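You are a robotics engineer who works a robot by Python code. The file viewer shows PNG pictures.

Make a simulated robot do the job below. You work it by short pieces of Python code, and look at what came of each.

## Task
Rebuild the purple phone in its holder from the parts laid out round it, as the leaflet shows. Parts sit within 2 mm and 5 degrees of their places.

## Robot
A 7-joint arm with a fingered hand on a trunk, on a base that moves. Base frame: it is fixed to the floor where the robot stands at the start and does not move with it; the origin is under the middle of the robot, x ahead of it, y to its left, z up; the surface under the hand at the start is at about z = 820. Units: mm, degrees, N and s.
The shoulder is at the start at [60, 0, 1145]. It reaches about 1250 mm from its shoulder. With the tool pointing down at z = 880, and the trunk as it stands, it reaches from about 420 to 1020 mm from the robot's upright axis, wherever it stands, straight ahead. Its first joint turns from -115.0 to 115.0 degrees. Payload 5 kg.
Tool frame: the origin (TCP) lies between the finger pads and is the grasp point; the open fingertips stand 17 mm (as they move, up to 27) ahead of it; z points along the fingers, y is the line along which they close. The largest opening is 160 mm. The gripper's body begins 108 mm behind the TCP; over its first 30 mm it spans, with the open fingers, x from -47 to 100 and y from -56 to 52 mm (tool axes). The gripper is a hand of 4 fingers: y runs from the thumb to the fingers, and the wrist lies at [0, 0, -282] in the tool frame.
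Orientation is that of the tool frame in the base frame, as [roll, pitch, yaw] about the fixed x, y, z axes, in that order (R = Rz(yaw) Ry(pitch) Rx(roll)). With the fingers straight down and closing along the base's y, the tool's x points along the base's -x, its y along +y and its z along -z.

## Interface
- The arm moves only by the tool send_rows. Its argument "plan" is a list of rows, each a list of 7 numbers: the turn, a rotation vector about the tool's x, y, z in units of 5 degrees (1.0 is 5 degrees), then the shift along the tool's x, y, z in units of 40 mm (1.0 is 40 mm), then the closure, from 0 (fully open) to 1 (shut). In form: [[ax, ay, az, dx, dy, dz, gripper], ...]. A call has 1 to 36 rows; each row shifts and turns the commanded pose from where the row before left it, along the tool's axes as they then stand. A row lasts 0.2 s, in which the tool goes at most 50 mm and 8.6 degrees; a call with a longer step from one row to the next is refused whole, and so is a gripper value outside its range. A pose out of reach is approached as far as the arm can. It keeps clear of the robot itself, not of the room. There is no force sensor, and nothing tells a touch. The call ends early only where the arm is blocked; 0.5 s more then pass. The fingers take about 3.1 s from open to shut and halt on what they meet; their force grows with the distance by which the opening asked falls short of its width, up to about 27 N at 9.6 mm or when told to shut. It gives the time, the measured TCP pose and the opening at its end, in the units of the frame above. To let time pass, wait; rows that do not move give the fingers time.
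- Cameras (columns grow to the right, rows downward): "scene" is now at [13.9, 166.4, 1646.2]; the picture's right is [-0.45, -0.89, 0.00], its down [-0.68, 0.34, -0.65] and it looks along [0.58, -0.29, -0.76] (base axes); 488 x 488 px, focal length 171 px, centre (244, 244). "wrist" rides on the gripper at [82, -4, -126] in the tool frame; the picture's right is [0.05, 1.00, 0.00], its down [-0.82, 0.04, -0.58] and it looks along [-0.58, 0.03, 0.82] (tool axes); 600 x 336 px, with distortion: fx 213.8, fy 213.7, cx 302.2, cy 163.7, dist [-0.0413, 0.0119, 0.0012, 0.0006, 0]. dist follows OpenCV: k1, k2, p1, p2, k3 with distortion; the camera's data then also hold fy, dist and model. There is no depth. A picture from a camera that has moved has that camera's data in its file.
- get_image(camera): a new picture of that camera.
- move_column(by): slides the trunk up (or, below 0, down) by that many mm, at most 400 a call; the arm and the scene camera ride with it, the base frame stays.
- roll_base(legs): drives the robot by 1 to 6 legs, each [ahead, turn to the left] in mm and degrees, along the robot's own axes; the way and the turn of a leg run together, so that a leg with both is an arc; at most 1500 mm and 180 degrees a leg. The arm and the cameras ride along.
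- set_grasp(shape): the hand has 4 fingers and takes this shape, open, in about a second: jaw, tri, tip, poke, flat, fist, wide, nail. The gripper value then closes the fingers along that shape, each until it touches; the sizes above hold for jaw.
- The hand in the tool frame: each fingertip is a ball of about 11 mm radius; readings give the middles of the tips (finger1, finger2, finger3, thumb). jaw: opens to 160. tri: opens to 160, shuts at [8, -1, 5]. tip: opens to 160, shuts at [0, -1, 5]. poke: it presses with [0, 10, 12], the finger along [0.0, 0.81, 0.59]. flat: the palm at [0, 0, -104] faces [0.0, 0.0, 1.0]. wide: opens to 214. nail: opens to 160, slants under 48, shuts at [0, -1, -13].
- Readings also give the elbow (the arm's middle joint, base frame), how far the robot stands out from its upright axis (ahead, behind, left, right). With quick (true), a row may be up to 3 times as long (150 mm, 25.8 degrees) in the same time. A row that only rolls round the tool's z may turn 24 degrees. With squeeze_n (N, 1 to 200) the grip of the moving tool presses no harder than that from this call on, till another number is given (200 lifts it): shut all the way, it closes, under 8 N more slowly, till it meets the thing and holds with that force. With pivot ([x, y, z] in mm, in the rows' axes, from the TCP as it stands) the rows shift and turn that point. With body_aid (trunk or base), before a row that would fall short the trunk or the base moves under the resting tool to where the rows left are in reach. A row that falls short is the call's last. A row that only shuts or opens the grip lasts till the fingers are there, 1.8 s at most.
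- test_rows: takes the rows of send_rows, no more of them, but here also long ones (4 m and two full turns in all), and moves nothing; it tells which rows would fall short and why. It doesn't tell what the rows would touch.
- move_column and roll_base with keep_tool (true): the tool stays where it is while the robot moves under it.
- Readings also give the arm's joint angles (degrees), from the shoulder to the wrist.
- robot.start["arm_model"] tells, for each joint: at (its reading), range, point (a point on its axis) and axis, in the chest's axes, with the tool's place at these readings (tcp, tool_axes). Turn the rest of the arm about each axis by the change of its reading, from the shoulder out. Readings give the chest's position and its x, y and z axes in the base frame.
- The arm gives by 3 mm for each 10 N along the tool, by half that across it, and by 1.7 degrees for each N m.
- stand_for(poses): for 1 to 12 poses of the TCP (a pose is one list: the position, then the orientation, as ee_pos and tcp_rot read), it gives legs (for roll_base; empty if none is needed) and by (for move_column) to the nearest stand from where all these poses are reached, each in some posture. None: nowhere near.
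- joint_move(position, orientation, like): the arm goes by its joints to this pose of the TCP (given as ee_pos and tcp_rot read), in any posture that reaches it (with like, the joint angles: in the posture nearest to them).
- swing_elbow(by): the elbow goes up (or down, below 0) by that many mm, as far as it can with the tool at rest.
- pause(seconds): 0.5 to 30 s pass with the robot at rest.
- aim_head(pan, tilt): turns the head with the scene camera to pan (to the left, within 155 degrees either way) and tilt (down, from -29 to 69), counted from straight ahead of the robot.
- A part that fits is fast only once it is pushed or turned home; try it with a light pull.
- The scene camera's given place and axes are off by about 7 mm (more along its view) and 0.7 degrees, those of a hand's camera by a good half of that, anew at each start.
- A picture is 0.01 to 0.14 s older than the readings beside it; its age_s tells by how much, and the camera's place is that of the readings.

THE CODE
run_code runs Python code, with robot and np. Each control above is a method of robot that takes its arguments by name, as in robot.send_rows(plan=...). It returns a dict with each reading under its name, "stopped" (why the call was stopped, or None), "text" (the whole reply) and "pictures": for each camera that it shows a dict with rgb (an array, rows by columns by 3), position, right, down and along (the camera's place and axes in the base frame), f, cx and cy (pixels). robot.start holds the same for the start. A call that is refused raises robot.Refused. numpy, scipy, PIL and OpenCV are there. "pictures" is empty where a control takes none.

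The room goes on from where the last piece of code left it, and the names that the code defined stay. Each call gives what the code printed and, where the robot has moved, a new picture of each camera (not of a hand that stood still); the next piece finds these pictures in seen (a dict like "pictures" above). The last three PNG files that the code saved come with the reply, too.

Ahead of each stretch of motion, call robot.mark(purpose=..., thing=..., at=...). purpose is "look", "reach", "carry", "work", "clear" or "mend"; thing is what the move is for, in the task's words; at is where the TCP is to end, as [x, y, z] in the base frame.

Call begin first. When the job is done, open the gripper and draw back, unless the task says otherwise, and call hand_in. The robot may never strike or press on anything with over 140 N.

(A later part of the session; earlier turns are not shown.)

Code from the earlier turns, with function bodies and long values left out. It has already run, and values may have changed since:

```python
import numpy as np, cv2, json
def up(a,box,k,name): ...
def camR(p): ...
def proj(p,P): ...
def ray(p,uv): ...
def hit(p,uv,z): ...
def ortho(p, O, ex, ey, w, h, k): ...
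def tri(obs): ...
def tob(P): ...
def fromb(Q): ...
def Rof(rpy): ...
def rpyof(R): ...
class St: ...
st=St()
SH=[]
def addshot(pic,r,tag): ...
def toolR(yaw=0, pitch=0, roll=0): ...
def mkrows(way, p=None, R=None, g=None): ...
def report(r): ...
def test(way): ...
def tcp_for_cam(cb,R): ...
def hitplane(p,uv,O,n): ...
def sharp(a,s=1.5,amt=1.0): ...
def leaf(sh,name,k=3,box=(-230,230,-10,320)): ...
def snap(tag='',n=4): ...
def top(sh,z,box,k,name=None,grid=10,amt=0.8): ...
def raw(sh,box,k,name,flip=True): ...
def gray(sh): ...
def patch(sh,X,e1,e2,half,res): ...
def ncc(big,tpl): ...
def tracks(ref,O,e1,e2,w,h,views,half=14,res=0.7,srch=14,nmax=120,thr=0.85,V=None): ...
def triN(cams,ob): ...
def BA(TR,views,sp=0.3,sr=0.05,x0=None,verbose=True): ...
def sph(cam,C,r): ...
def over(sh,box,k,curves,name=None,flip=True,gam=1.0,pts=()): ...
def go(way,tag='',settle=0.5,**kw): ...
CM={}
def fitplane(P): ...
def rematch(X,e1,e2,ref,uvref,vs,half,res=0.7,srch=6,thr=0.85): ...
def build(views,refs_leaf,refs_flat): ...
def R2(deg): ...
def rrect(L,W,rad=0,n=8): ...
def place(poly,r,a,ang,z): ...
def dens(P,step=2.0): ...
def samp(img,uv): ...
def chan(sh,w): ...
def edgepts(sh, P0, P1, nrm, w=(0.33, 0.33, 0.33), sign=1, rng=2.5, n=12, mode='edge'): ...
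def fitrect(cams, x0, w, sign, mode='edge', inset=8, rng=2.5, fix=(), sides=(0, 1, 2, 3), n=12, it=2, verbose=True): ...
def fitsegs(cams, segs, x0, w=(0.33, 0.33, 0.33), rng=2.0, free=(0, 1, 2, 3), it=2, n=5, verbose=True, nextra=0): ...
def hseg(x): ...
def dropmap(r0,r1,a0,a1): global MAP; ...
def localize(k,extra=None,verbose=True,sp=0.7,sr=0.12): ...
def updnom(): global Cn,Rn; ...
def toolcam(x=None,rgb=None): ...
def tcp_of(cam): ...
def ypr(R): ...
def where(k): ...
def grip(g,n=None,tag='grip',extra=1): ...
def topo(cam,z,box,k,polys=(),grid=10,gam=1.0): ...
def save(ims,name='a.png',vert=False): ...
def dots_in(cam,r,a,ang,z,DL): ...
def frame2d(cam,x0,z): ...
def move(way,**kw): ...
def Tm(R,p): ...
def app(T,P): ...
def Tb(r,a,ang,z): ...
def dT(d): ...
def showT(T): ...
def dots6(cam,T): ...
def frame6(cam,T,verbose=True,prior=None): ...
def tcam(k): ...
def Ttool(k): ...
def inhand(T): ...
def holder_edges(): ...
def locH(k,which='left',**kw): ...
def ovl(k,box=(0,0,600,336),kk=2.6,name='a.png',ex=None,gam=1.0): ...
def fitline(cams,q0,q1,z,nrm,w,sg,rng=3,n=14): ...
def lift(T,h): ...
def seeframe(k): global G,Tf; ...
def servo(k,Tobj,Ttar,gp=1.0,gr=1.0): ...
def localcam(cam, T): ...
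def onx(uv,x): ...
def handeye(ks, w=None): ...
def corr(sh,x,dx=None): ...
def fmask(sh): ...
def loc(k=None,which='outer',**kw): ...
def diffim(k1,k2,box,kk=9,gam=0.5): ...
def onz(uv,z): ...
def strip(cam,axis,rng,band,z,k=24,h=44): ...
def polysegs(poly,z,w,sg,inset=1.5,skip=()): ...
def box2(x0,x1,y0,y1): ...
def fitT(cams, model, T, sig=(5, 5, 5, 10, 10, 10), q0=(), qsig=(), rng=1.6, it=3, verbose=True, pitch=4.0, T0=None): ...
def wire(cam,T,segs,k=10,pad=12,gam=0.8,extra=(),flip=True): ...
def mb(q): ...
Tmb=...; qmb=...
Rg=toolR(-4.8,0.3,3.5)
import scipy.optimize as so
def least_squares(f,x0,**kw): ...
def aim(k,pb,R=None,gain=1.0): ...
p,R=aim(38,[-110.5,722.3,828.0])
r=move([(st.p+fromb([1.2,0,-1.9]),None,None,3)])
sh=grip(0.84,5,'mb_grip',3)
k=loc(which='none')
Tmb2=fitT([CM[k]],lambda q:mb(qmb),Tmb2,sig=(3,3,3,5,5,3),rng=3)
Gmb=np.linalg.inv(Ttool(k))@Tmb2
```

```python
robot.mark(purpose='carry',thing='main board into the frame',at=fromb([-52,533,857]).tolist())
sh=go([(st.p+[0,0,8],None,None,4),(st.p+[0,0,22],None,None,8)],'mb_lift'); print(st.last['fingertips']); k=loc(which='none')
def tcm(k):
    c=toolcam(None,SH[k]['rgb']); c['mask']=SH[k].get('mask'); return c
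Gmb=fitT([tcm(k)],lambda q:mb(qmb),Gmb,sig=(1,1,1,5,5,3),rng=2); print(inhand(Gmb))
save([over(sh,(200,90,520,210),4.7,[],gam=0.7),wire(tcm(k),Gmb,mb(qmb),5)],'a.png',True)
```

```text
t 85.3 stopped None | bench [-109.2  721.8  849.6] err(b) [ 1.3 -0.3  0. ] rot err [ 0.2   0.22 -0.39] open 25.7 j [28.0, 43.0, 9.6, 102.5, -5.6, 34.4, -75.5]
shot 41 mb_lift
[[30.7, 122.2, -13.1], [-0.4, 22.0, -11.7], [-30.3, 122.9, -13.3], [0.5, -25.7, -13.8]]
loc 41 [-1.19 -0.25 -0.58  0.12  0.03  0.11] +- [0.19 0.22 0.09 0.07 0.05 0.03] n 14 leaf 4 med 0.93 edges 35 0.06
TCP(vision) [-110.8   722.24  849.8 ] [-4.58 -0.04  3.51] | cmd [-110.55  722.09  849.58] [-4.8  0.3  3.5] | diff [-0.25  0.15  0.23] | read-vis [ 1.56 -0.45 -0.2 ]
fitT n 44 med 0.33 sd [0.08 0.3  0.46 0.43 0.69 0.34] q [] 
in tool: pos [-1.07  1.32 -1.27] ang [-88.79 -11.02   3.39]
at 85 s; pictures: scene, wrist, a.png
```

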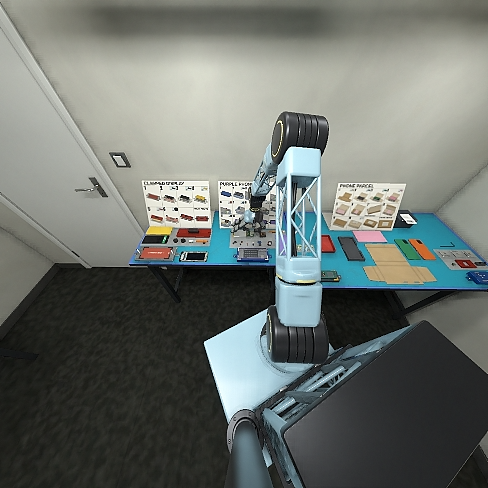

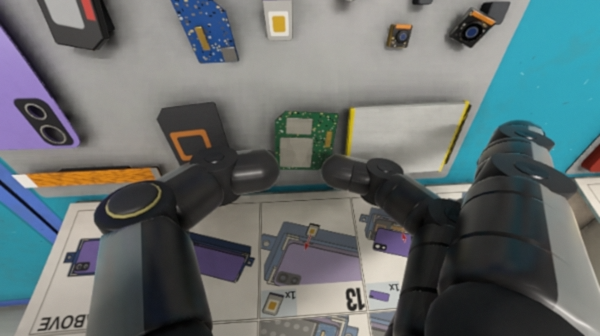

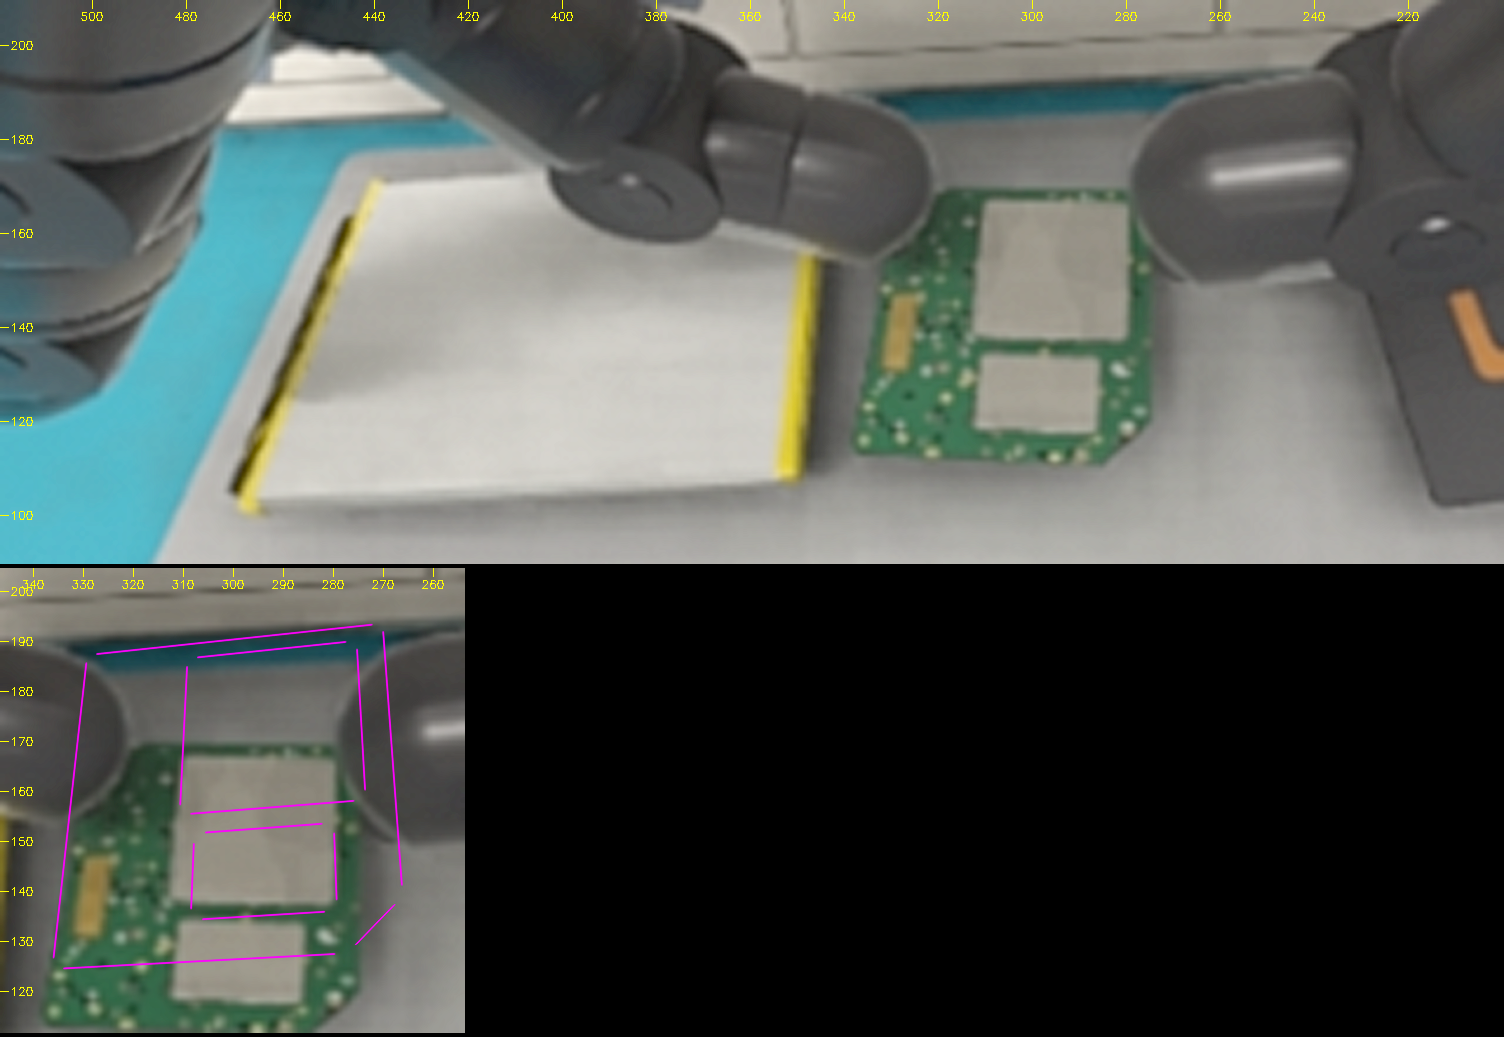

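```python
k=41
Tmb2=fitT([CM[k]],lambda q:mb(qmb),Tb(-112.5,721.5,-4.7,830.62),sig=(3,3,.2,.3,.3,3),rng=3); print(showT(Tmb2))
YL=(0.5,0.5,-1)
def bat(q):
    L,W=q
    return [(np.array([L/2,-W/2+3,0]),np.array([L/2,W/2-3,0]),np.array([1.,0,0]),1,YL),(np.array([-L/2,-W/2+3,0]),np.array([-L/2,W/2-3,0]),np.array([-1.,0,0]),1,YL)]
save([topo(CM[k],836.1,(-255,-80,685,775),8.5,[(app(Tmb2,np.c_[rrect(43.9,49.7),np.zeros(4)]),(255,0,255))]) for k in (38,41)],'a.png',True)
save([over(SH[k],b,7,[],gam=0.7) for k,b in ((34,(260,235,410,285)),(7,(240,205,390,262)))]+[over(SH[28],(470,0,600,130),5,[],gam=0.7)],'b.png',True)
```

```text
fitT n 56 med 0.19 sd [0.05 0.1  0.16 0.2  0.27 0.22] q [] 
pos [-115.66  721.27  830.55] yaw -5.54 tiltY -0.03 tiltX 0.10
at 85 s; pictures: a.png, b.png
```

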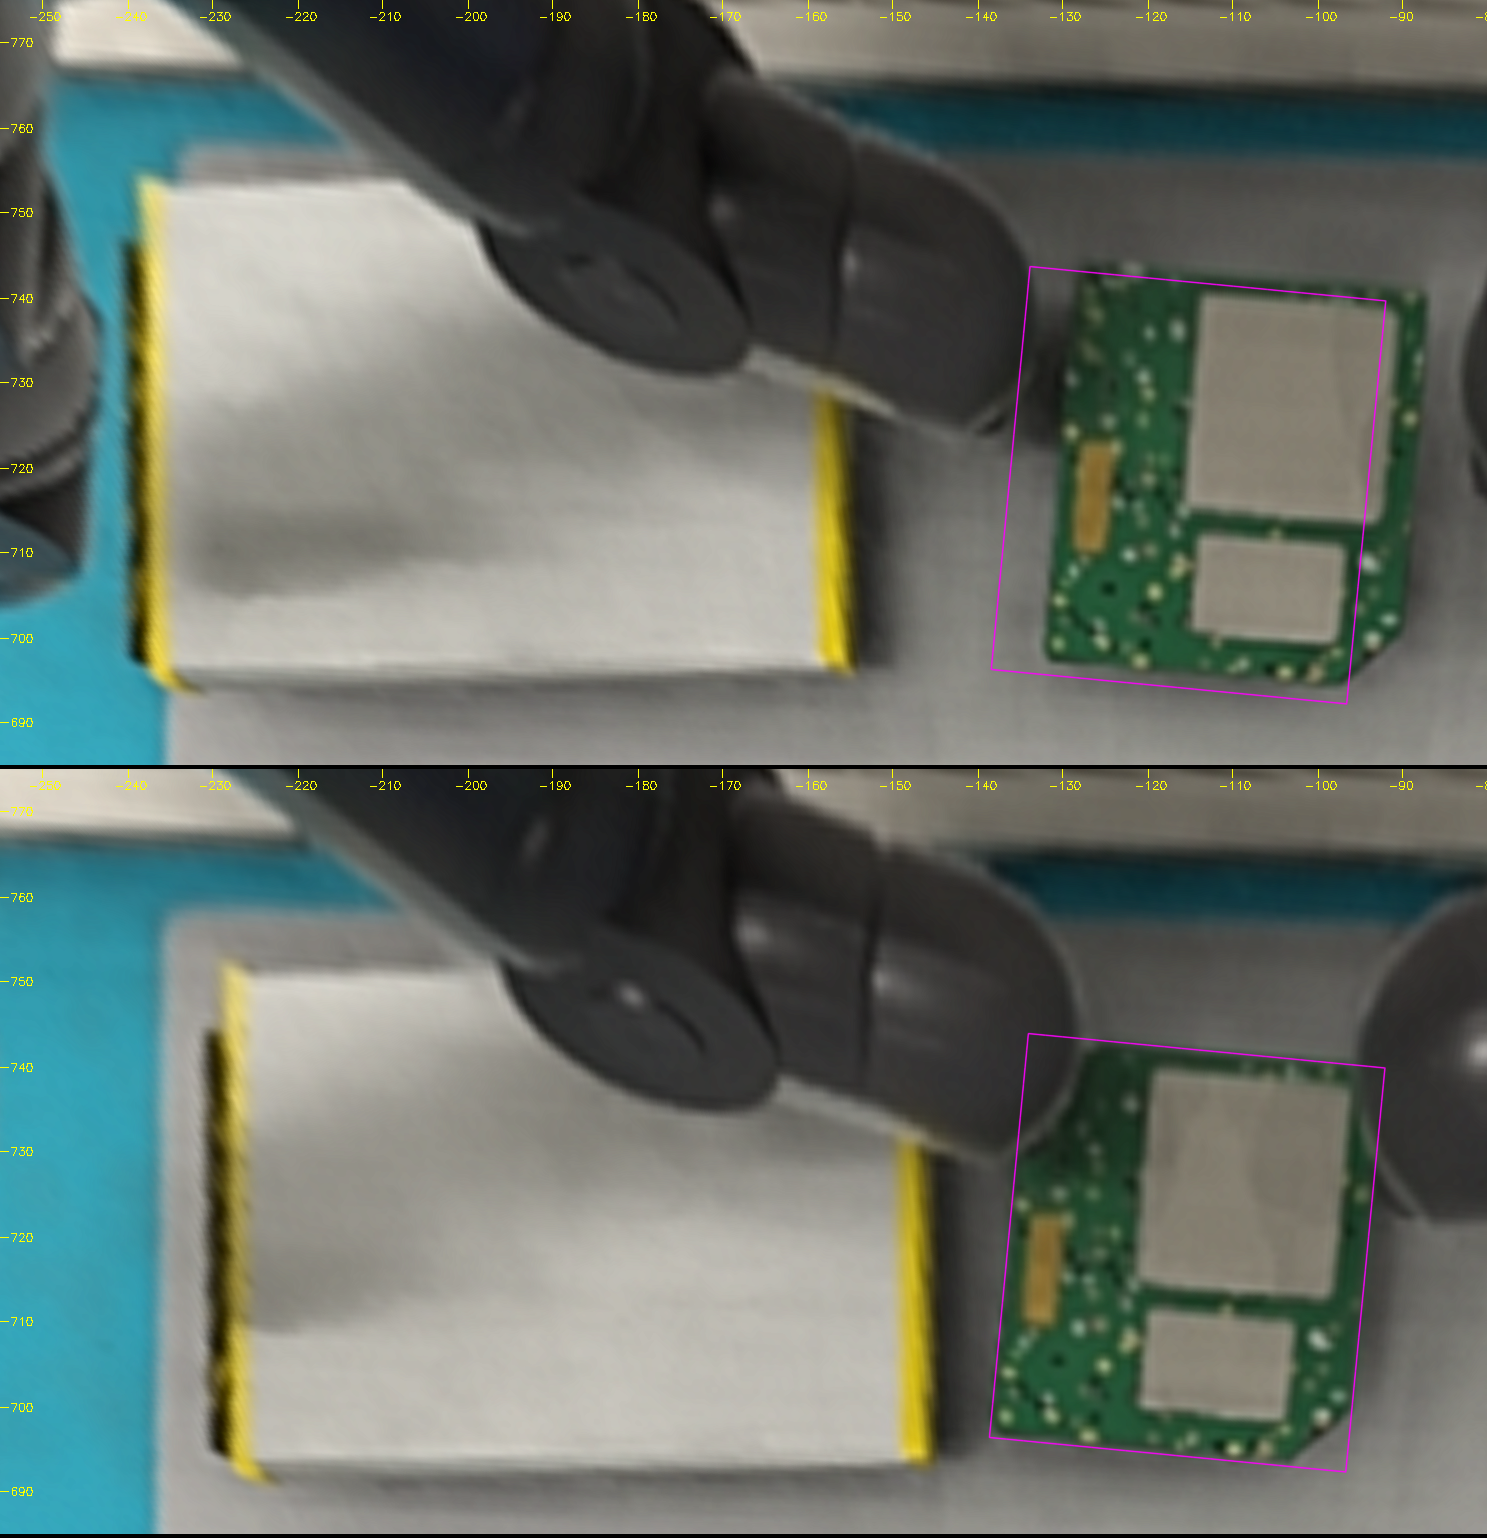

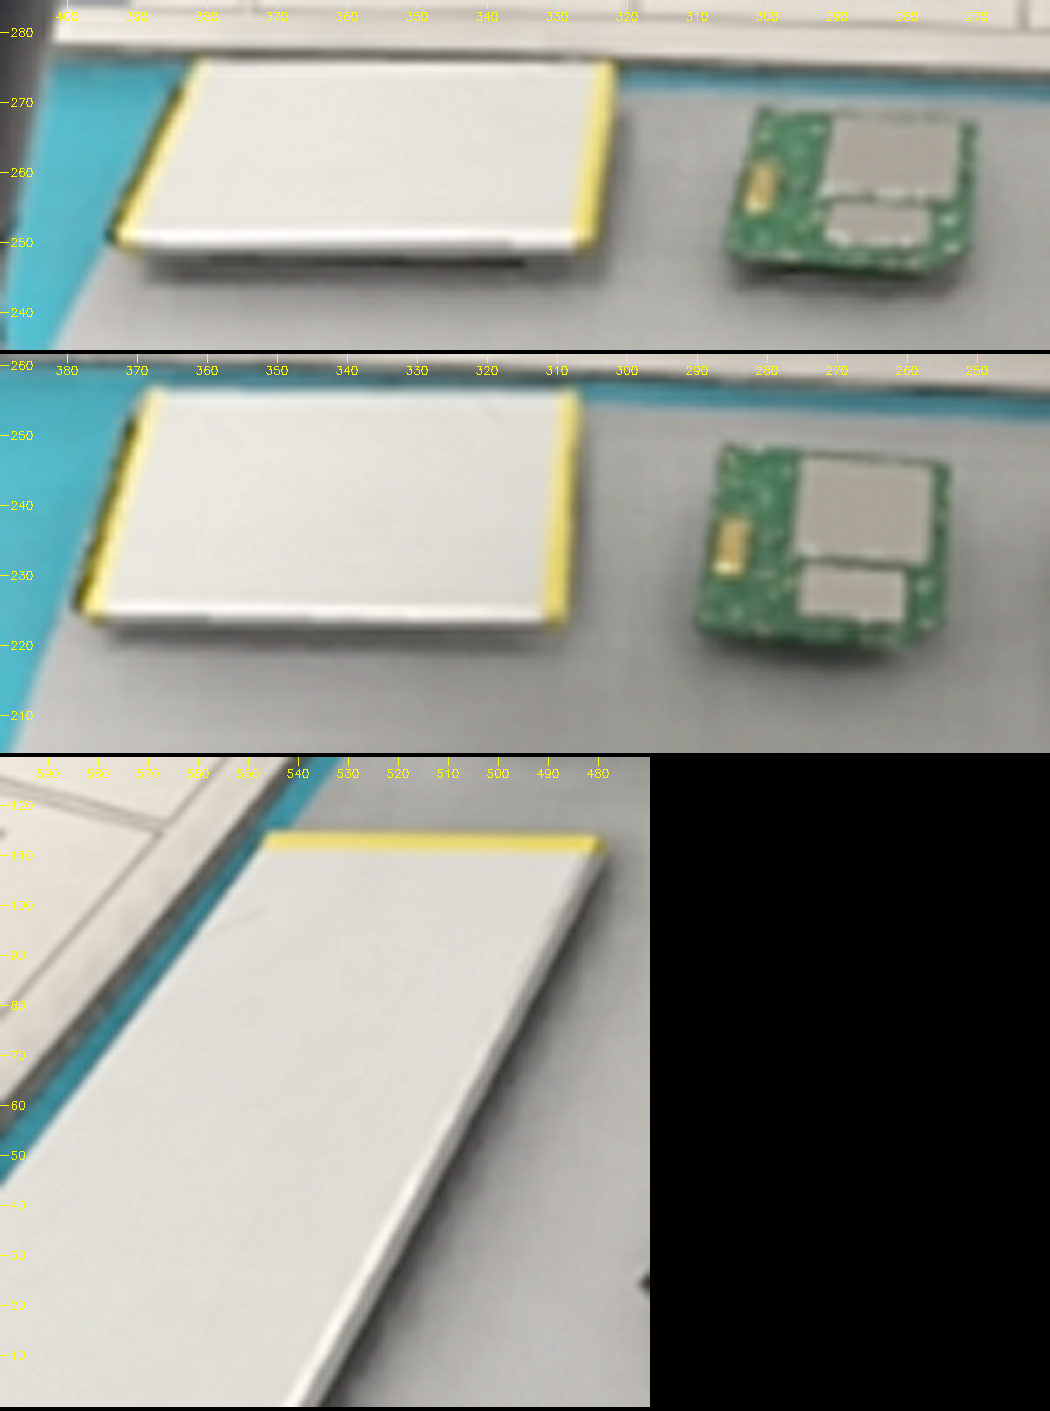

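```python
robot.mark(purpose='mend',thing='battery, slide it back on its stand',at=fromb([-208,724,835]).tolist())
sh=go([(fromb([-192,722,845]),toolR(0,0,0),1.0,14)],'bat_over',settle=1.0,squeeze_n=2); print(st.last['fingertips']); k=loc(which='none')
over(sh,(200,90,400,210),7.5,[],'a.png',gam=0.7);
```

```text
t 87.9 stopped None | bench [-189.4  722.5  845.9] err(b) [2.6 0.5 0.9] rot err [-0.1 -0.2 -0. ] open 0.1 j [18.3, 44.5, 7.5, 99.4, -8.8, 36.6, -69.4]
shot 42 bat_over
[[29.4, 117.8, -8.4], [0.0, 6.9, -11.5], [-29.6, 119.5, -10.4], [0.0, -12.8, -13.2]]
loc 42 [-0.76 -1.05  0.34  0.05  0.01  0.07] +- [0.27 0.18 0.15 0.06 0.07 0.04] n 20 leaf 5 med 0.66 edges 39 0.12
TCP(vision) [-192.04  722.87  845.99] [-0.12 -0.02  0.05] | cmd [-192.  722.  845.] [ 0. -0.  0.] | diff [-0.04  0.87  0.99] | read-vis [ 2.66 -0.36 -0.09]
at 88 s; pictures: scene, wrist, a.png
```

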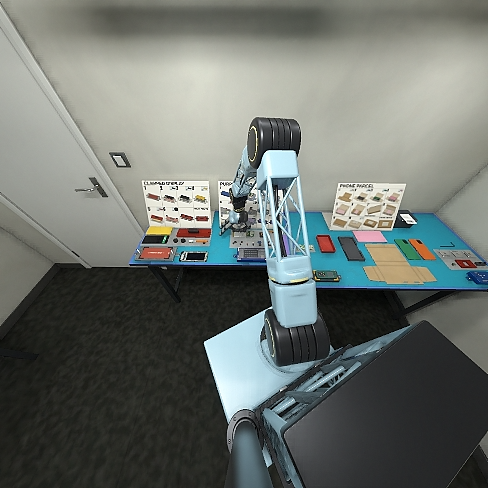

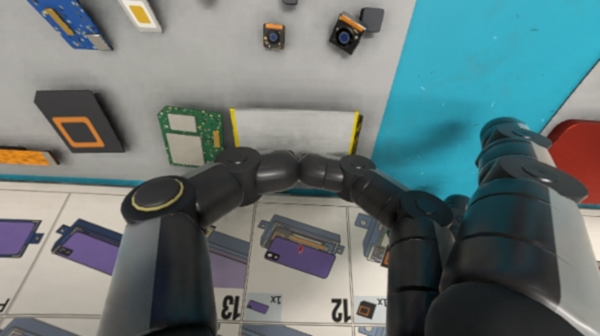

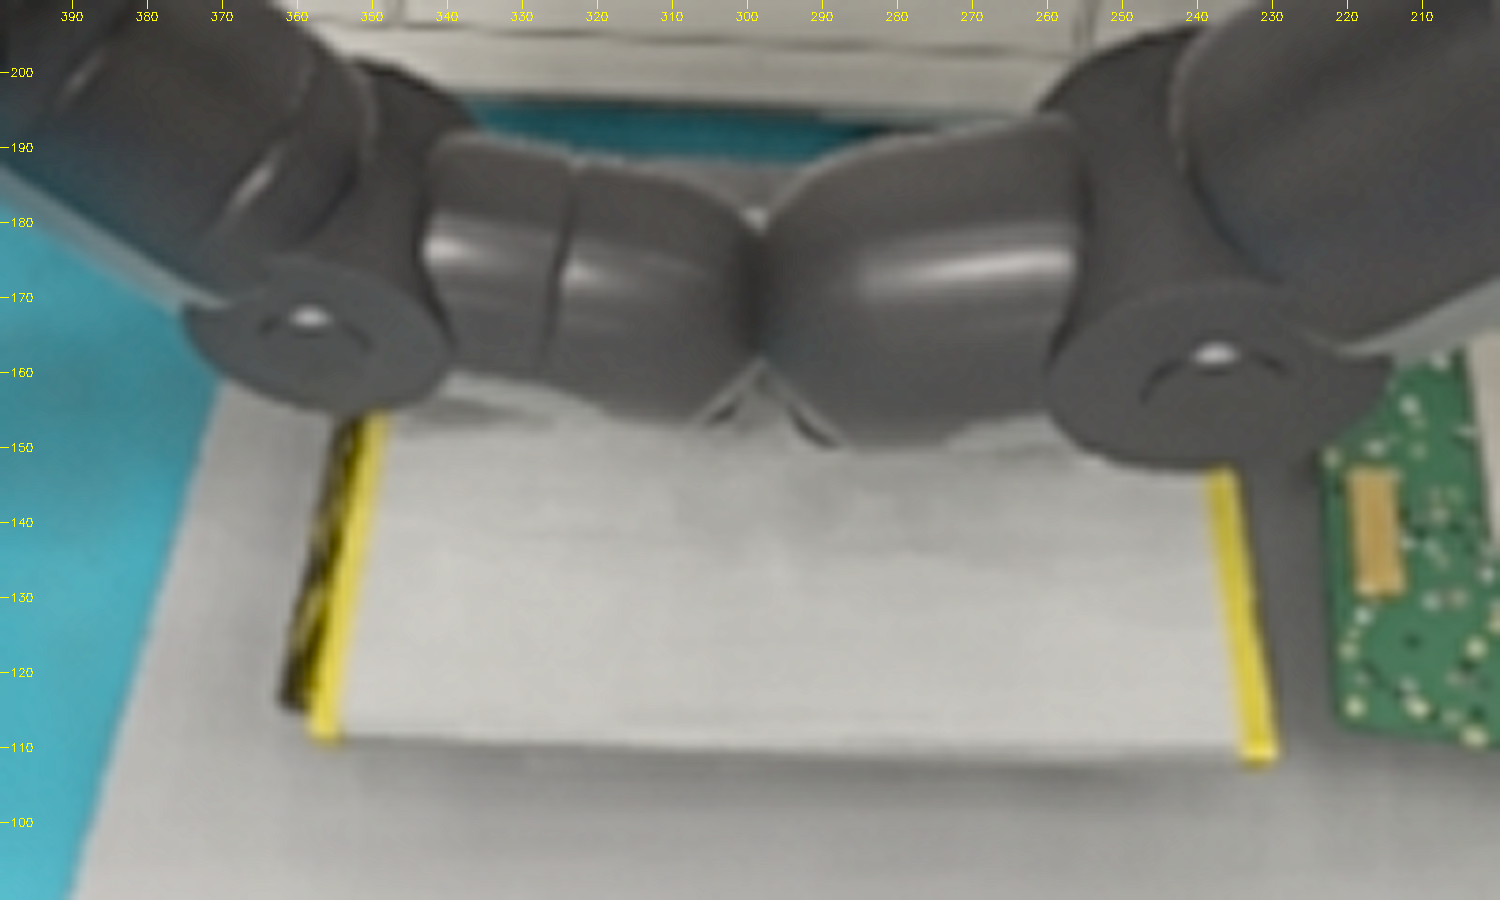

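```python
def bat(q):
    L,W,l1,l2=q; S=lambda a,b,n,sg,w:(np.array(a,float),np.array(b,float),np.array(n,float),sg,w)
    return [S([L/2,-W/2+3,0],[L/2,W/2-3,0],[1,0,0],-1,YL),S([l2,-W/2+3,0],[l2,W/2-3,0],[1,0,0],1,YL),S([l1,-W/2+3,0],[l1,W/2-3,0],[1,0,0],-1,YL),
            S([-36,W/2,0],[36,W/2,0],[0,1,0],-1,(1,0,0)),S([-36,-W/2,0],[36,-W/2,0],[0,-1,0],-1,(1,0,0))]
for k in (34,35,37): CM[k]['mask']=SH[k]['mask']
Tbat0,qb=fitT([CM[38],CM[7],CM[5],CM[34],CM[37],CM[8]],bat,Tb(-198,727,1.3,834.6),sig=(3,3,3,.2,.2,3),q0=[84,59,-37,38.5],qsig=[.1,2,2,2],rng=2.5,verbose=2); print(showT(Tbat0))
Tbat=fitT([CM[41],CM[42]],lambda q:bat(qb),Tb(-188,725,1,Tbat0[2,3]),sig=(3,3,1,.2,.2,3),rng=2.5); print(showT(Tbat))
save([wire(CM[k],Tbat0,bat(qb),5) for k in (38,7)]+[wire(CM[42],Tbat,bat(qb),5)],'a.png',True)
```

```text
fitT n 273 med 0.14 sd [0.08 0.12 0.09 0.15 0.1  0.1 ] q [ 84.    59.96 -38.35  38.16] [(0, 0, -0.8), (0, 1, 0.1), (0, 2, -0.2), (0, 3, -0.6), (0, 4, -0.1), (1, 0, -0.1), (1, 1, -0.0), (1, 2, -0.2), (1, 3, 0.2), (1, 4, 0.2), (2, 0, 0.1), (3, 0, 0.1), (3, 1, -0.0), (3, 2, 0.1), (3, 3, -0.1), (3, 4, 0.3), (4, 0, 0.1), (4, 1, -0.0), (4, 3, -0.2), (5, 2, 0.2), (5, 3, 0.2), (5, 4, -0.5)]
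pos [-198.08  725.98  834.82] yaw 1.23 tiltY 0.46 tiltX 0.21
fitT n 92 med 0.16 sd [0.05 0.06 0.1  0.15 0.12 0.1 ] q [] 
pos [-188.6   722.94  834.76] yaw 1.03 tiltY 0.25 tiltX -0.38
at 88 s; pictures: a.png
```

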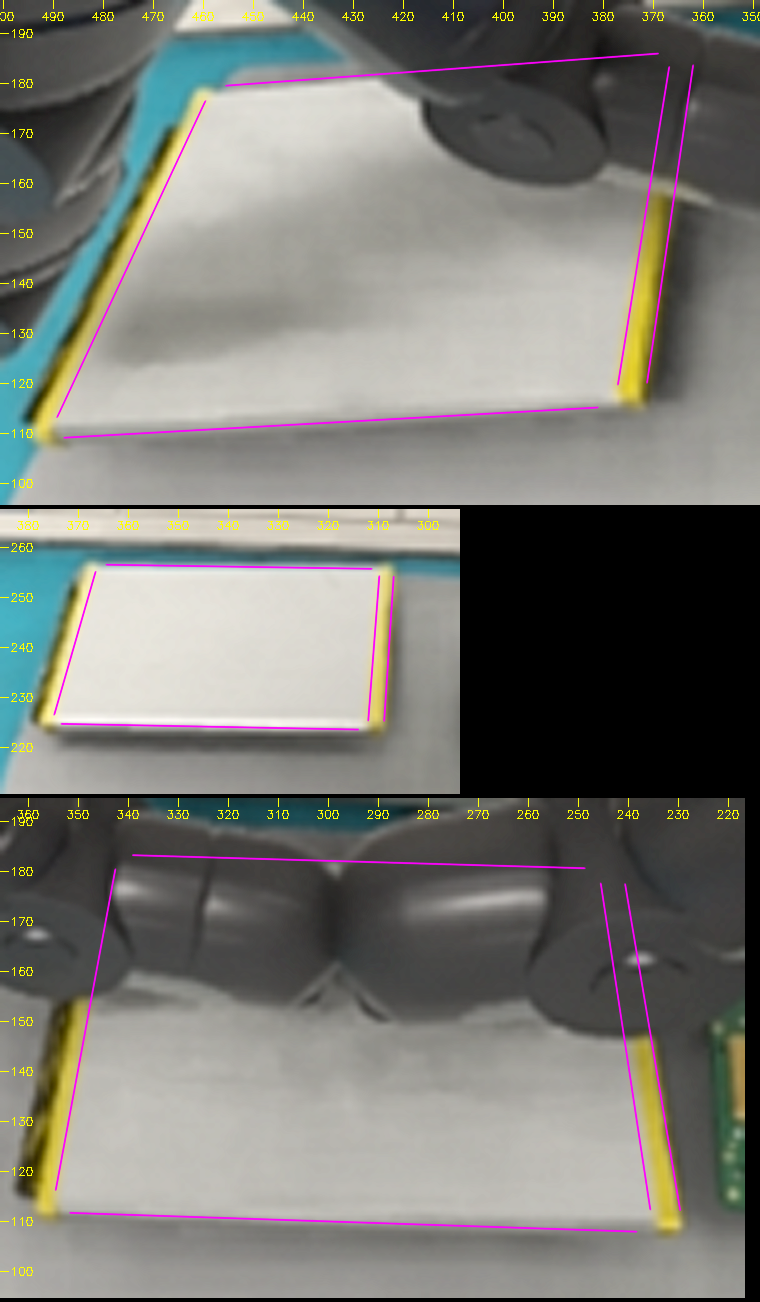

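```python
r=move([(fromb([-192,722,831.8]),None,None,5),(fromb([-214,724,831.8]),None,None,4.5)]); report(r)
sh=snap('bat_drag'); k=loc(which='none')
Tb2=fitT([CM[k]],lambda q:bat(qb),Tb(-210,725,1,834.8),sig=(3,3,.3,.2,.2,3),rng=3); print(showT(Tb2))
save([wire(CM[k],Tb2,bat(qb),6,pad=30)])
```

```text
t 89.9 stopped None | bench [-212.1  723.1  833. ] err(b) [ 1.9 -0.9  1.2] rot err [ 0.  -0.2  0. ] open 0.1 j [16.2, 46.0, 7.2, 98.2, -9.0, 36.2, -67.4]
loc 43 [-1.5   0.68 -0.52  0.11  0.01  0.15] +- [0.23 0.27 0.19 0.09 0.07 0.03] n 11 leaf 1 med 0.81 edges 36 0.08
TCP(vision) [-213.7   723.53  833.6 ] [-0.12  0.06  0.01] | cmd [-214.   724.   831.8] [ 0. -0.  0.] | diff [ 0.3  -0.47  1.8 ] | read-vis [ 1.56 -0.41 -0.6 ]
fitT n 33 med 0.28 sd [0.09 0.09 0.18 0.19 0.2  0.17] q [] 
pos [-212.46  722.68  834.6 ] yaw 0.89 tiltY -0.03 tiltX -0.07
at 90 s; pictures: scene, wrist, a.png
```

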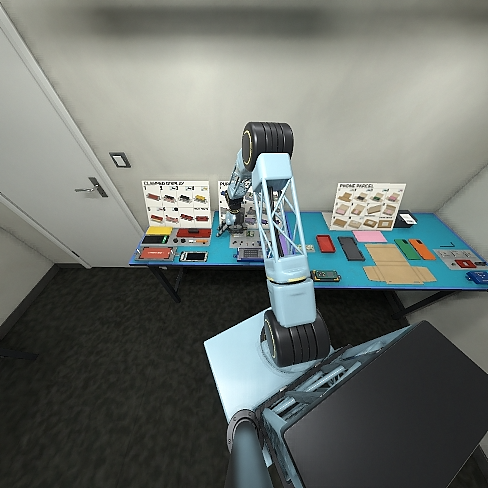

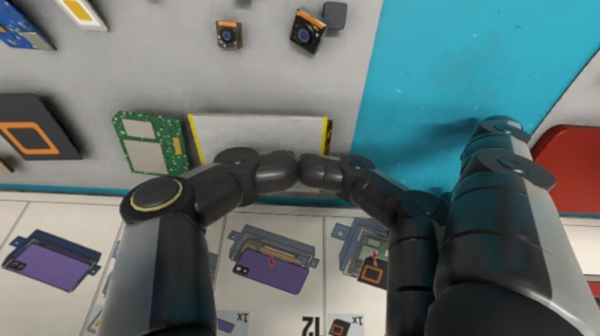

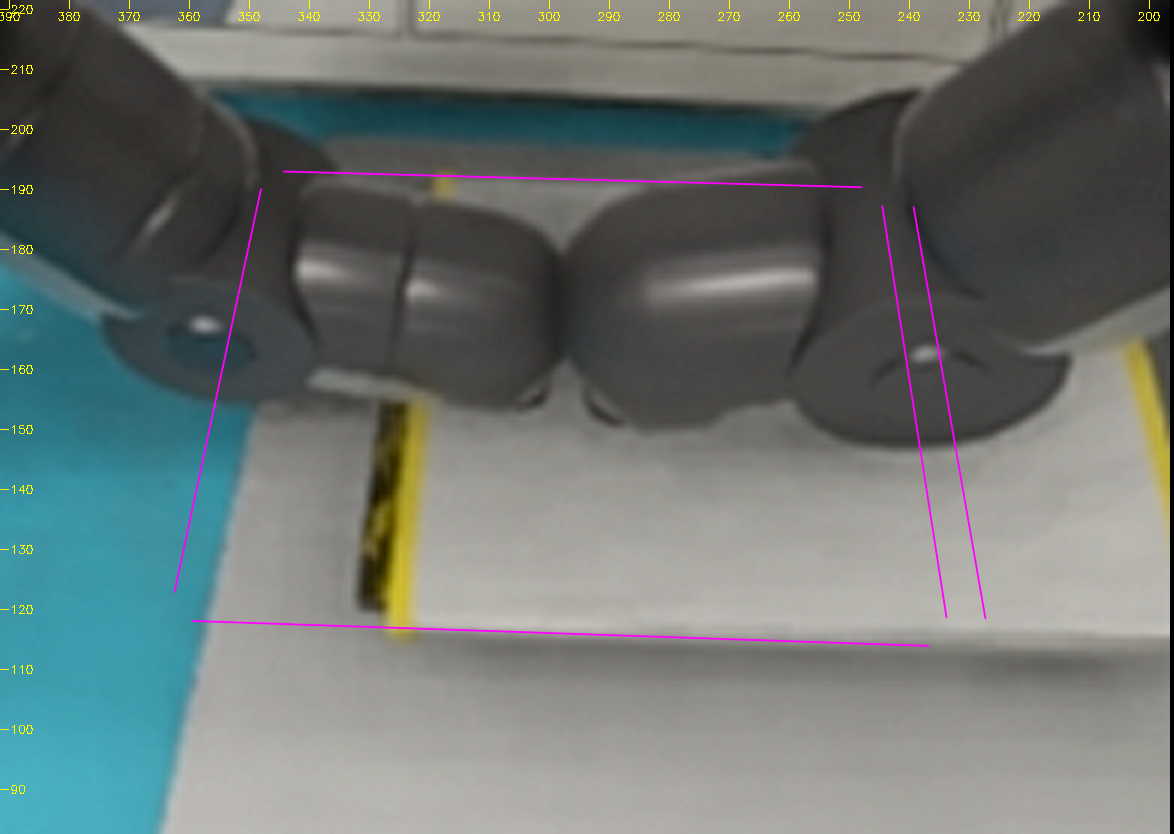

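```python
Rr=toolR(1,0,6)
sh=go([(fromb([-205,724,841]),toolR(0.3,0,2),0.9,6),(fromb([-170.5,724,840]),Rr,0.7375,7)],'bat_hook0',settle=0.5); print(st.last['fingertips']); k=loc(which='none')
p,R=aim(k,[-170.5,724,833.2])
sh=go([(p,None,None,3.5)],'bat_hook1',settle=0); k=loc(which='none')
over(sh,(200,100,420,210),7,[],'a.png',gam=0.7);
```

```text
t 92.4 stopped None | bench [-168.1  722.5  838.8] err(b) [ 2.4 -1.5 -1.2] rot err [-0.    0.28  0.23] open 40.8 j [26.7, 45.1, 13.1, 100.6, -6.0, 34.5, -76.9]
shot 44 bat_hook0
[[30.0, 122.0, -12.6], [0.2, 31.9, -11.8], [-30.1, 121.8, -12.3], [0.6, -32.8, -13.9]]
loc 44 [-0.84  1.12  0.71  0.34  0.09  0.11] +- [0.26 0.2  0.11 0.06 0.07 0.03] n 16 leaf 2 med 0.29 edges 39 0.1
TCP(vision) [-169.99  724.07  839.62] [ 0.93 -0.52  5.99] | cmd [-170.5  724.   840. ] [ 1. -0.  6.] | diff [ 0.51  0.07 -0.38] | read-vis [ 1.85 -1.58 -0.82]
t 93.0 stopped None | bench [-169.   721.3  833.3] err(b) [ 2.  -2.7 -0.3] rot err [-0.    0.28  0.23] open 40.7 j [26.5, 45.6, 13.0, 100.7, -6.1, 34.0, -76.7]
shot 45 bat_hook1
loc 45 [-0.47  0.23 -0.7   0.4   0.08  0.01] +- [0.22 0.19 0.11 0.06 0.06 0.03] n 16 leaf 2 med 0.29 edges 39 0.06
TCP(vision) [-171.25  723.63  834.21] [ 0.92 -0.57  5.94] | cmd [-171.01  723.93  833.58] [ 1. -0.  6.] | diff [-0.24 -0.3   0.63] | read-vis [ 2.26 -2.35 -0.91]
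at 93 s; pictures: scene, wrist, a.png
```

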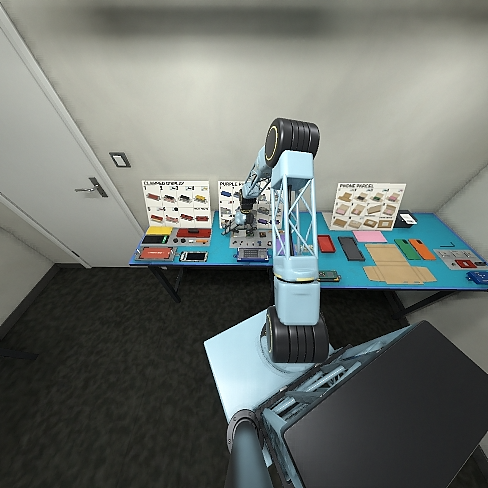

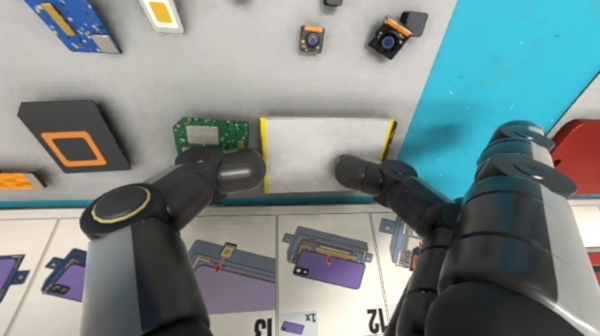

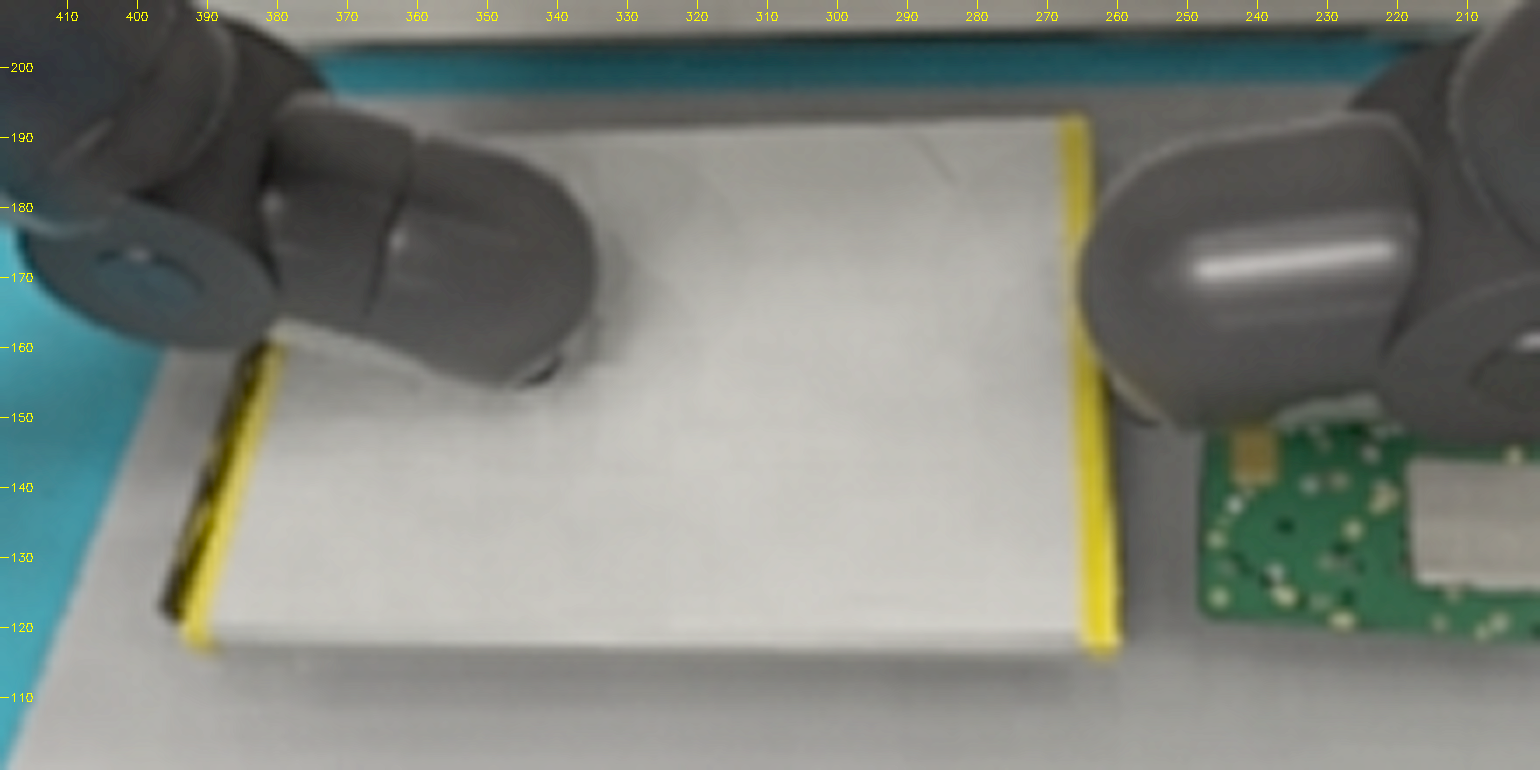

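```python
p0=st.p.copy()
sh=go([(p0+fromb([-3,0,-1.3]),None,None,3),(p0+fromb([-24,0.5,-1.5]),None,None,5)],'bat_push',settle=0); k=loc(which='none')
Tb2=fitT([CM[k]],lambda q:bat(qb),Tb(-210.5,723.3,1,834.8),sig=(3,3,.3,.2,.2,3),rng=3); print(showT(Tb2))
save([wire(CM[k],Tb2,bat(qb),6,pad=50)])
```

```text
t 94.9 stopped None | bench [-193.5  722.3  831.2] err(b) [ 1.5 -2.1 -0.9] rot err [-0.    0.28  0.23] open 40.8 j [24.3, 46.1, 12.8, 99.8, -6.1, 34.1, -74.8]
shot 46 bat_push
loc 46 [-0.12  0.41 -0.82  0.07  0.02  0.15] +- [0.19 0.25 0.14 0.08 0.06 0.03] n 10 leaf 1 med 0.77 edges 39 0.1
TCP(vision) [-195.65  723.58  832.2 ] [ 0.82 -0.32  5.96] | cmd [-195.01  724.43  832.08] [ 1. -0.  6.] | diff [-0.64 -0.85  0.11] | read-vis [ 2.11 -1.24 -1.  ]
fitT n 50 med 0.19 sd [0.07 0.09 0.14 0.13 0.17 0.13] q [] 
pos [-213.71  723.27  834.75] yaw 0.86 tiltY 0.14 tiltX -0.59
at 95 s; pictures: scene, wrist, a.png
```

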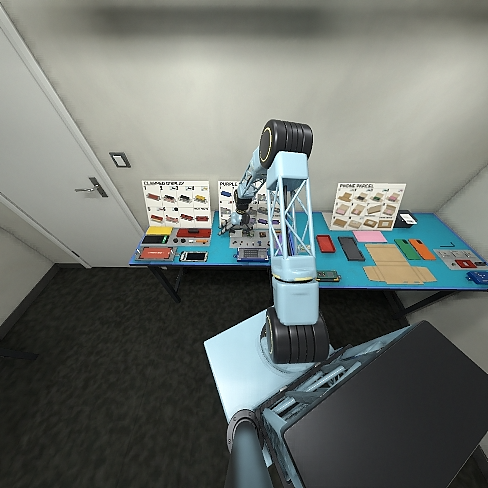

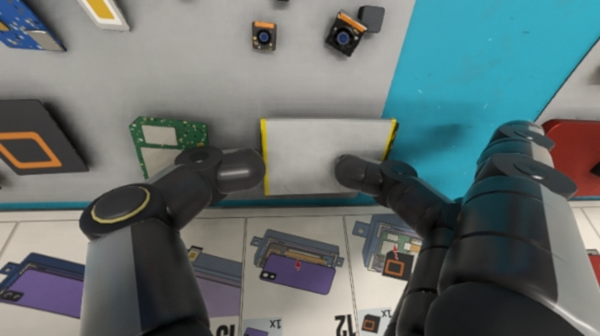

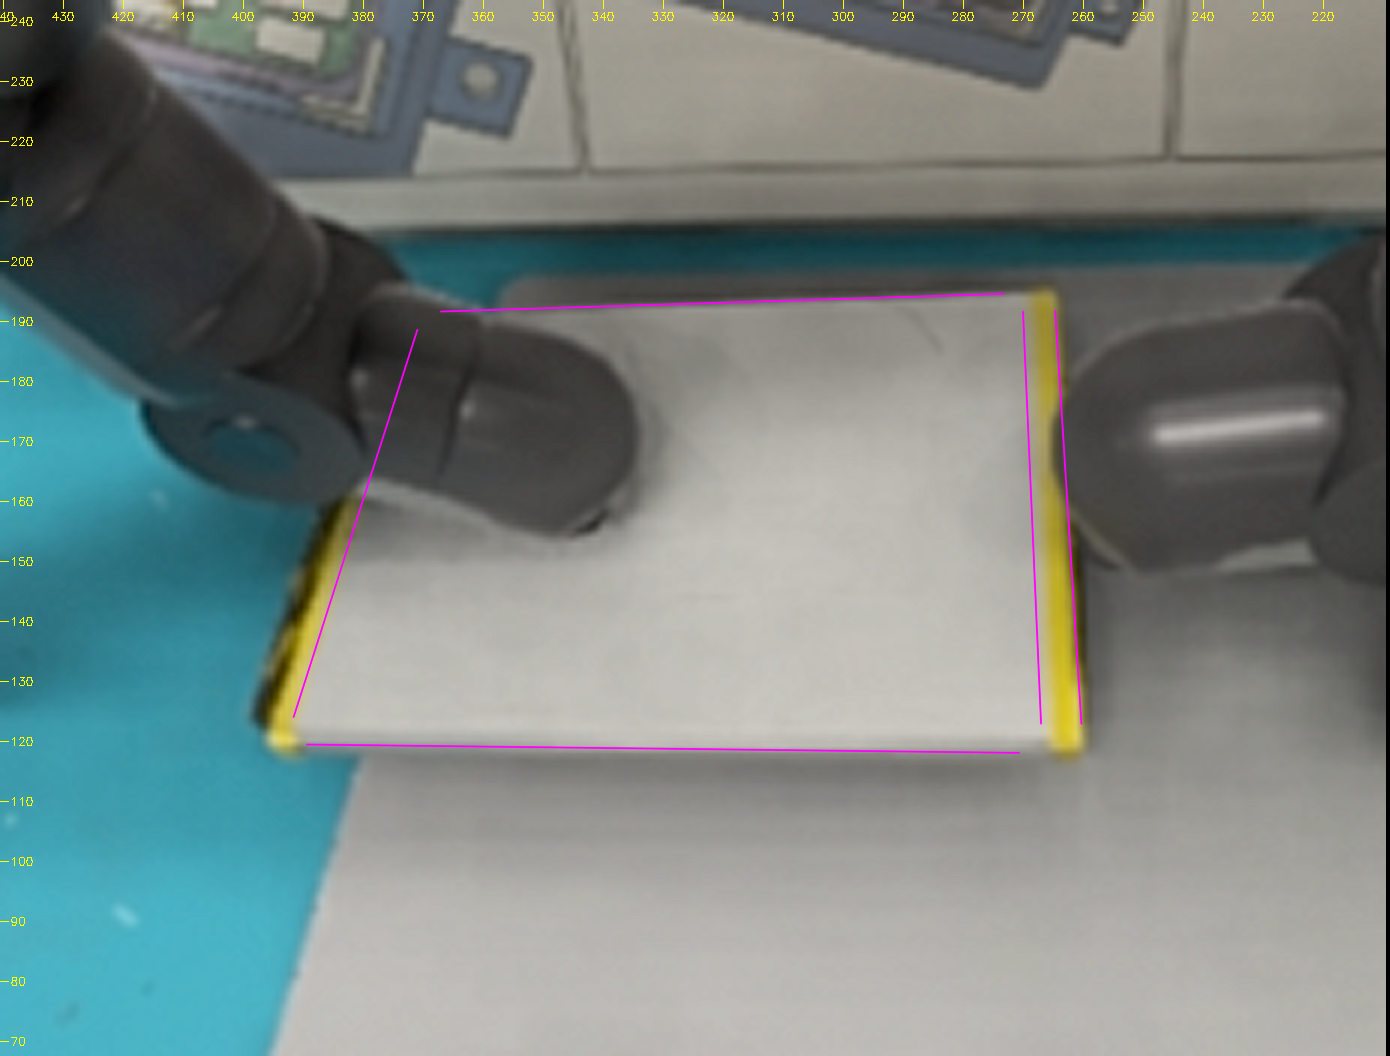

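```python
Tbat=Tb2
robot.mark(purpose='reach',thing='main board',at=fromb([-115,722,826]).tolist())
Rg=toolR(-6.2,-7.5,3.5)
sh=go([(st.p+fromb([3,0,8]),None,None,6),(fromb([-150,723,843]),toolR(-3,-4,4.5),0.72,14),(fromb([-115.5,722,839]),Rg,0.72,10)],'mb2_hover'); print(st.last['fingertips']); k=loc(which='none')
Tmb2=fitT([CM[k]],lambda q:mb(qmb),Tmb2,sig=(3,3,.3,.3,.3,3)); print(showT(Tmb2))
p,R=aim(k,[-115.0,722.0,826.0])
sh=go([(p+[0,0,6],None,None,7),(p,None,None,3)],'mb2_low'); print(st.last['fingertips']); k=loc(which='none')
Tmb2=fitT([CM[k]],lambda q:mb(qmb),Tmb2,sig=(3,3,.3,.3,.3,3)); print(showT(Tmb2))
over(sh,(170,100,400,210),6.5,[],'a.png',gam=0.7);
```

```text
t 97.9 stopped None | bench [-112.3  720.1  836.9] err(b) [ 3.2 -1.9 -2.1] rot err [-0.13 -0.11  0.19] open 41.8 j [29.2, 47.0, 11.2, 96.4, -4.4, 43.8, -74.7]
shot 47 mb2_hover
[[30.0, 122.0, -12.6], [0.2, 31.9, -11.8], [-30.1, 121.8, -12.3], [-0.7, -34.6, -14.5]]
loc 47 [ 0.23  0.12  0.42  0.02  0.1  -0.06] +- [0.28 0.25 0.11 0.07 0.08 0.04] n 8 leaf 3 med 1.25 edges 36 0.09
TCP(vision) [-114.82  721.58  838.35] [-6.22 -7.41  3.77] | cmd [-115.5  722.   839. ] [-6.2 -7.5  3.5] | diff [ 0.68 -0.42 -0.65] | read-vis [ 2.49 -1.44 -1.45]
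fitT n 67 med 0.16 sd [0.04 0.09 0.18 0.21 0.26 0.16] q [] 
pos [-116.09  721.28  830.35] yaw -5.92 tiltY -0.03 tiltX -0.01
t 99.3 stopped None | bench [-114.7  720.8  825.3] err(b) [ 1.  -1.6 -1.3] rot err [-0.03 -0.11  0.19] open 41.8 j [29.0, 48.0, 10.9, 96.2, -4.7, 42.9, -74.5]
shot 48 mb2_low
[[30.0, 122.0, -12.6], [0.2, 31.9, -11.8], [-30.1, 121.8, -12.3], [-0.7, -34.6, -14.5]]
loc 48 [-0.51  0.29  0.31 -0.03 -0.01  0.12] +- [0.27 0.25 0.14 0.08 0.08 0.04] n 6 leaf 3 med 1.12 edges 38 0.07
TCP(vision) [-115.66  721.85  826.93] [-6.38 -7.44  3.64] | cmd [-115.68  722.42  826.65] [-6.2 -7.5  3.5] | diff [ 0.02 -0.56  0.28] | read-vis [ 1.01 -1.08 -1.63]
fitT n 60 med 0.19 sd [0.04 0.09 0.18 0.2  0.25 0.15] q [] 
pos [-115.89  721.05  830.54] yaw -5.77 tiltY 0.06 tiltX 0.15
at 99 s; pictures: scene, wrist, a.png
```

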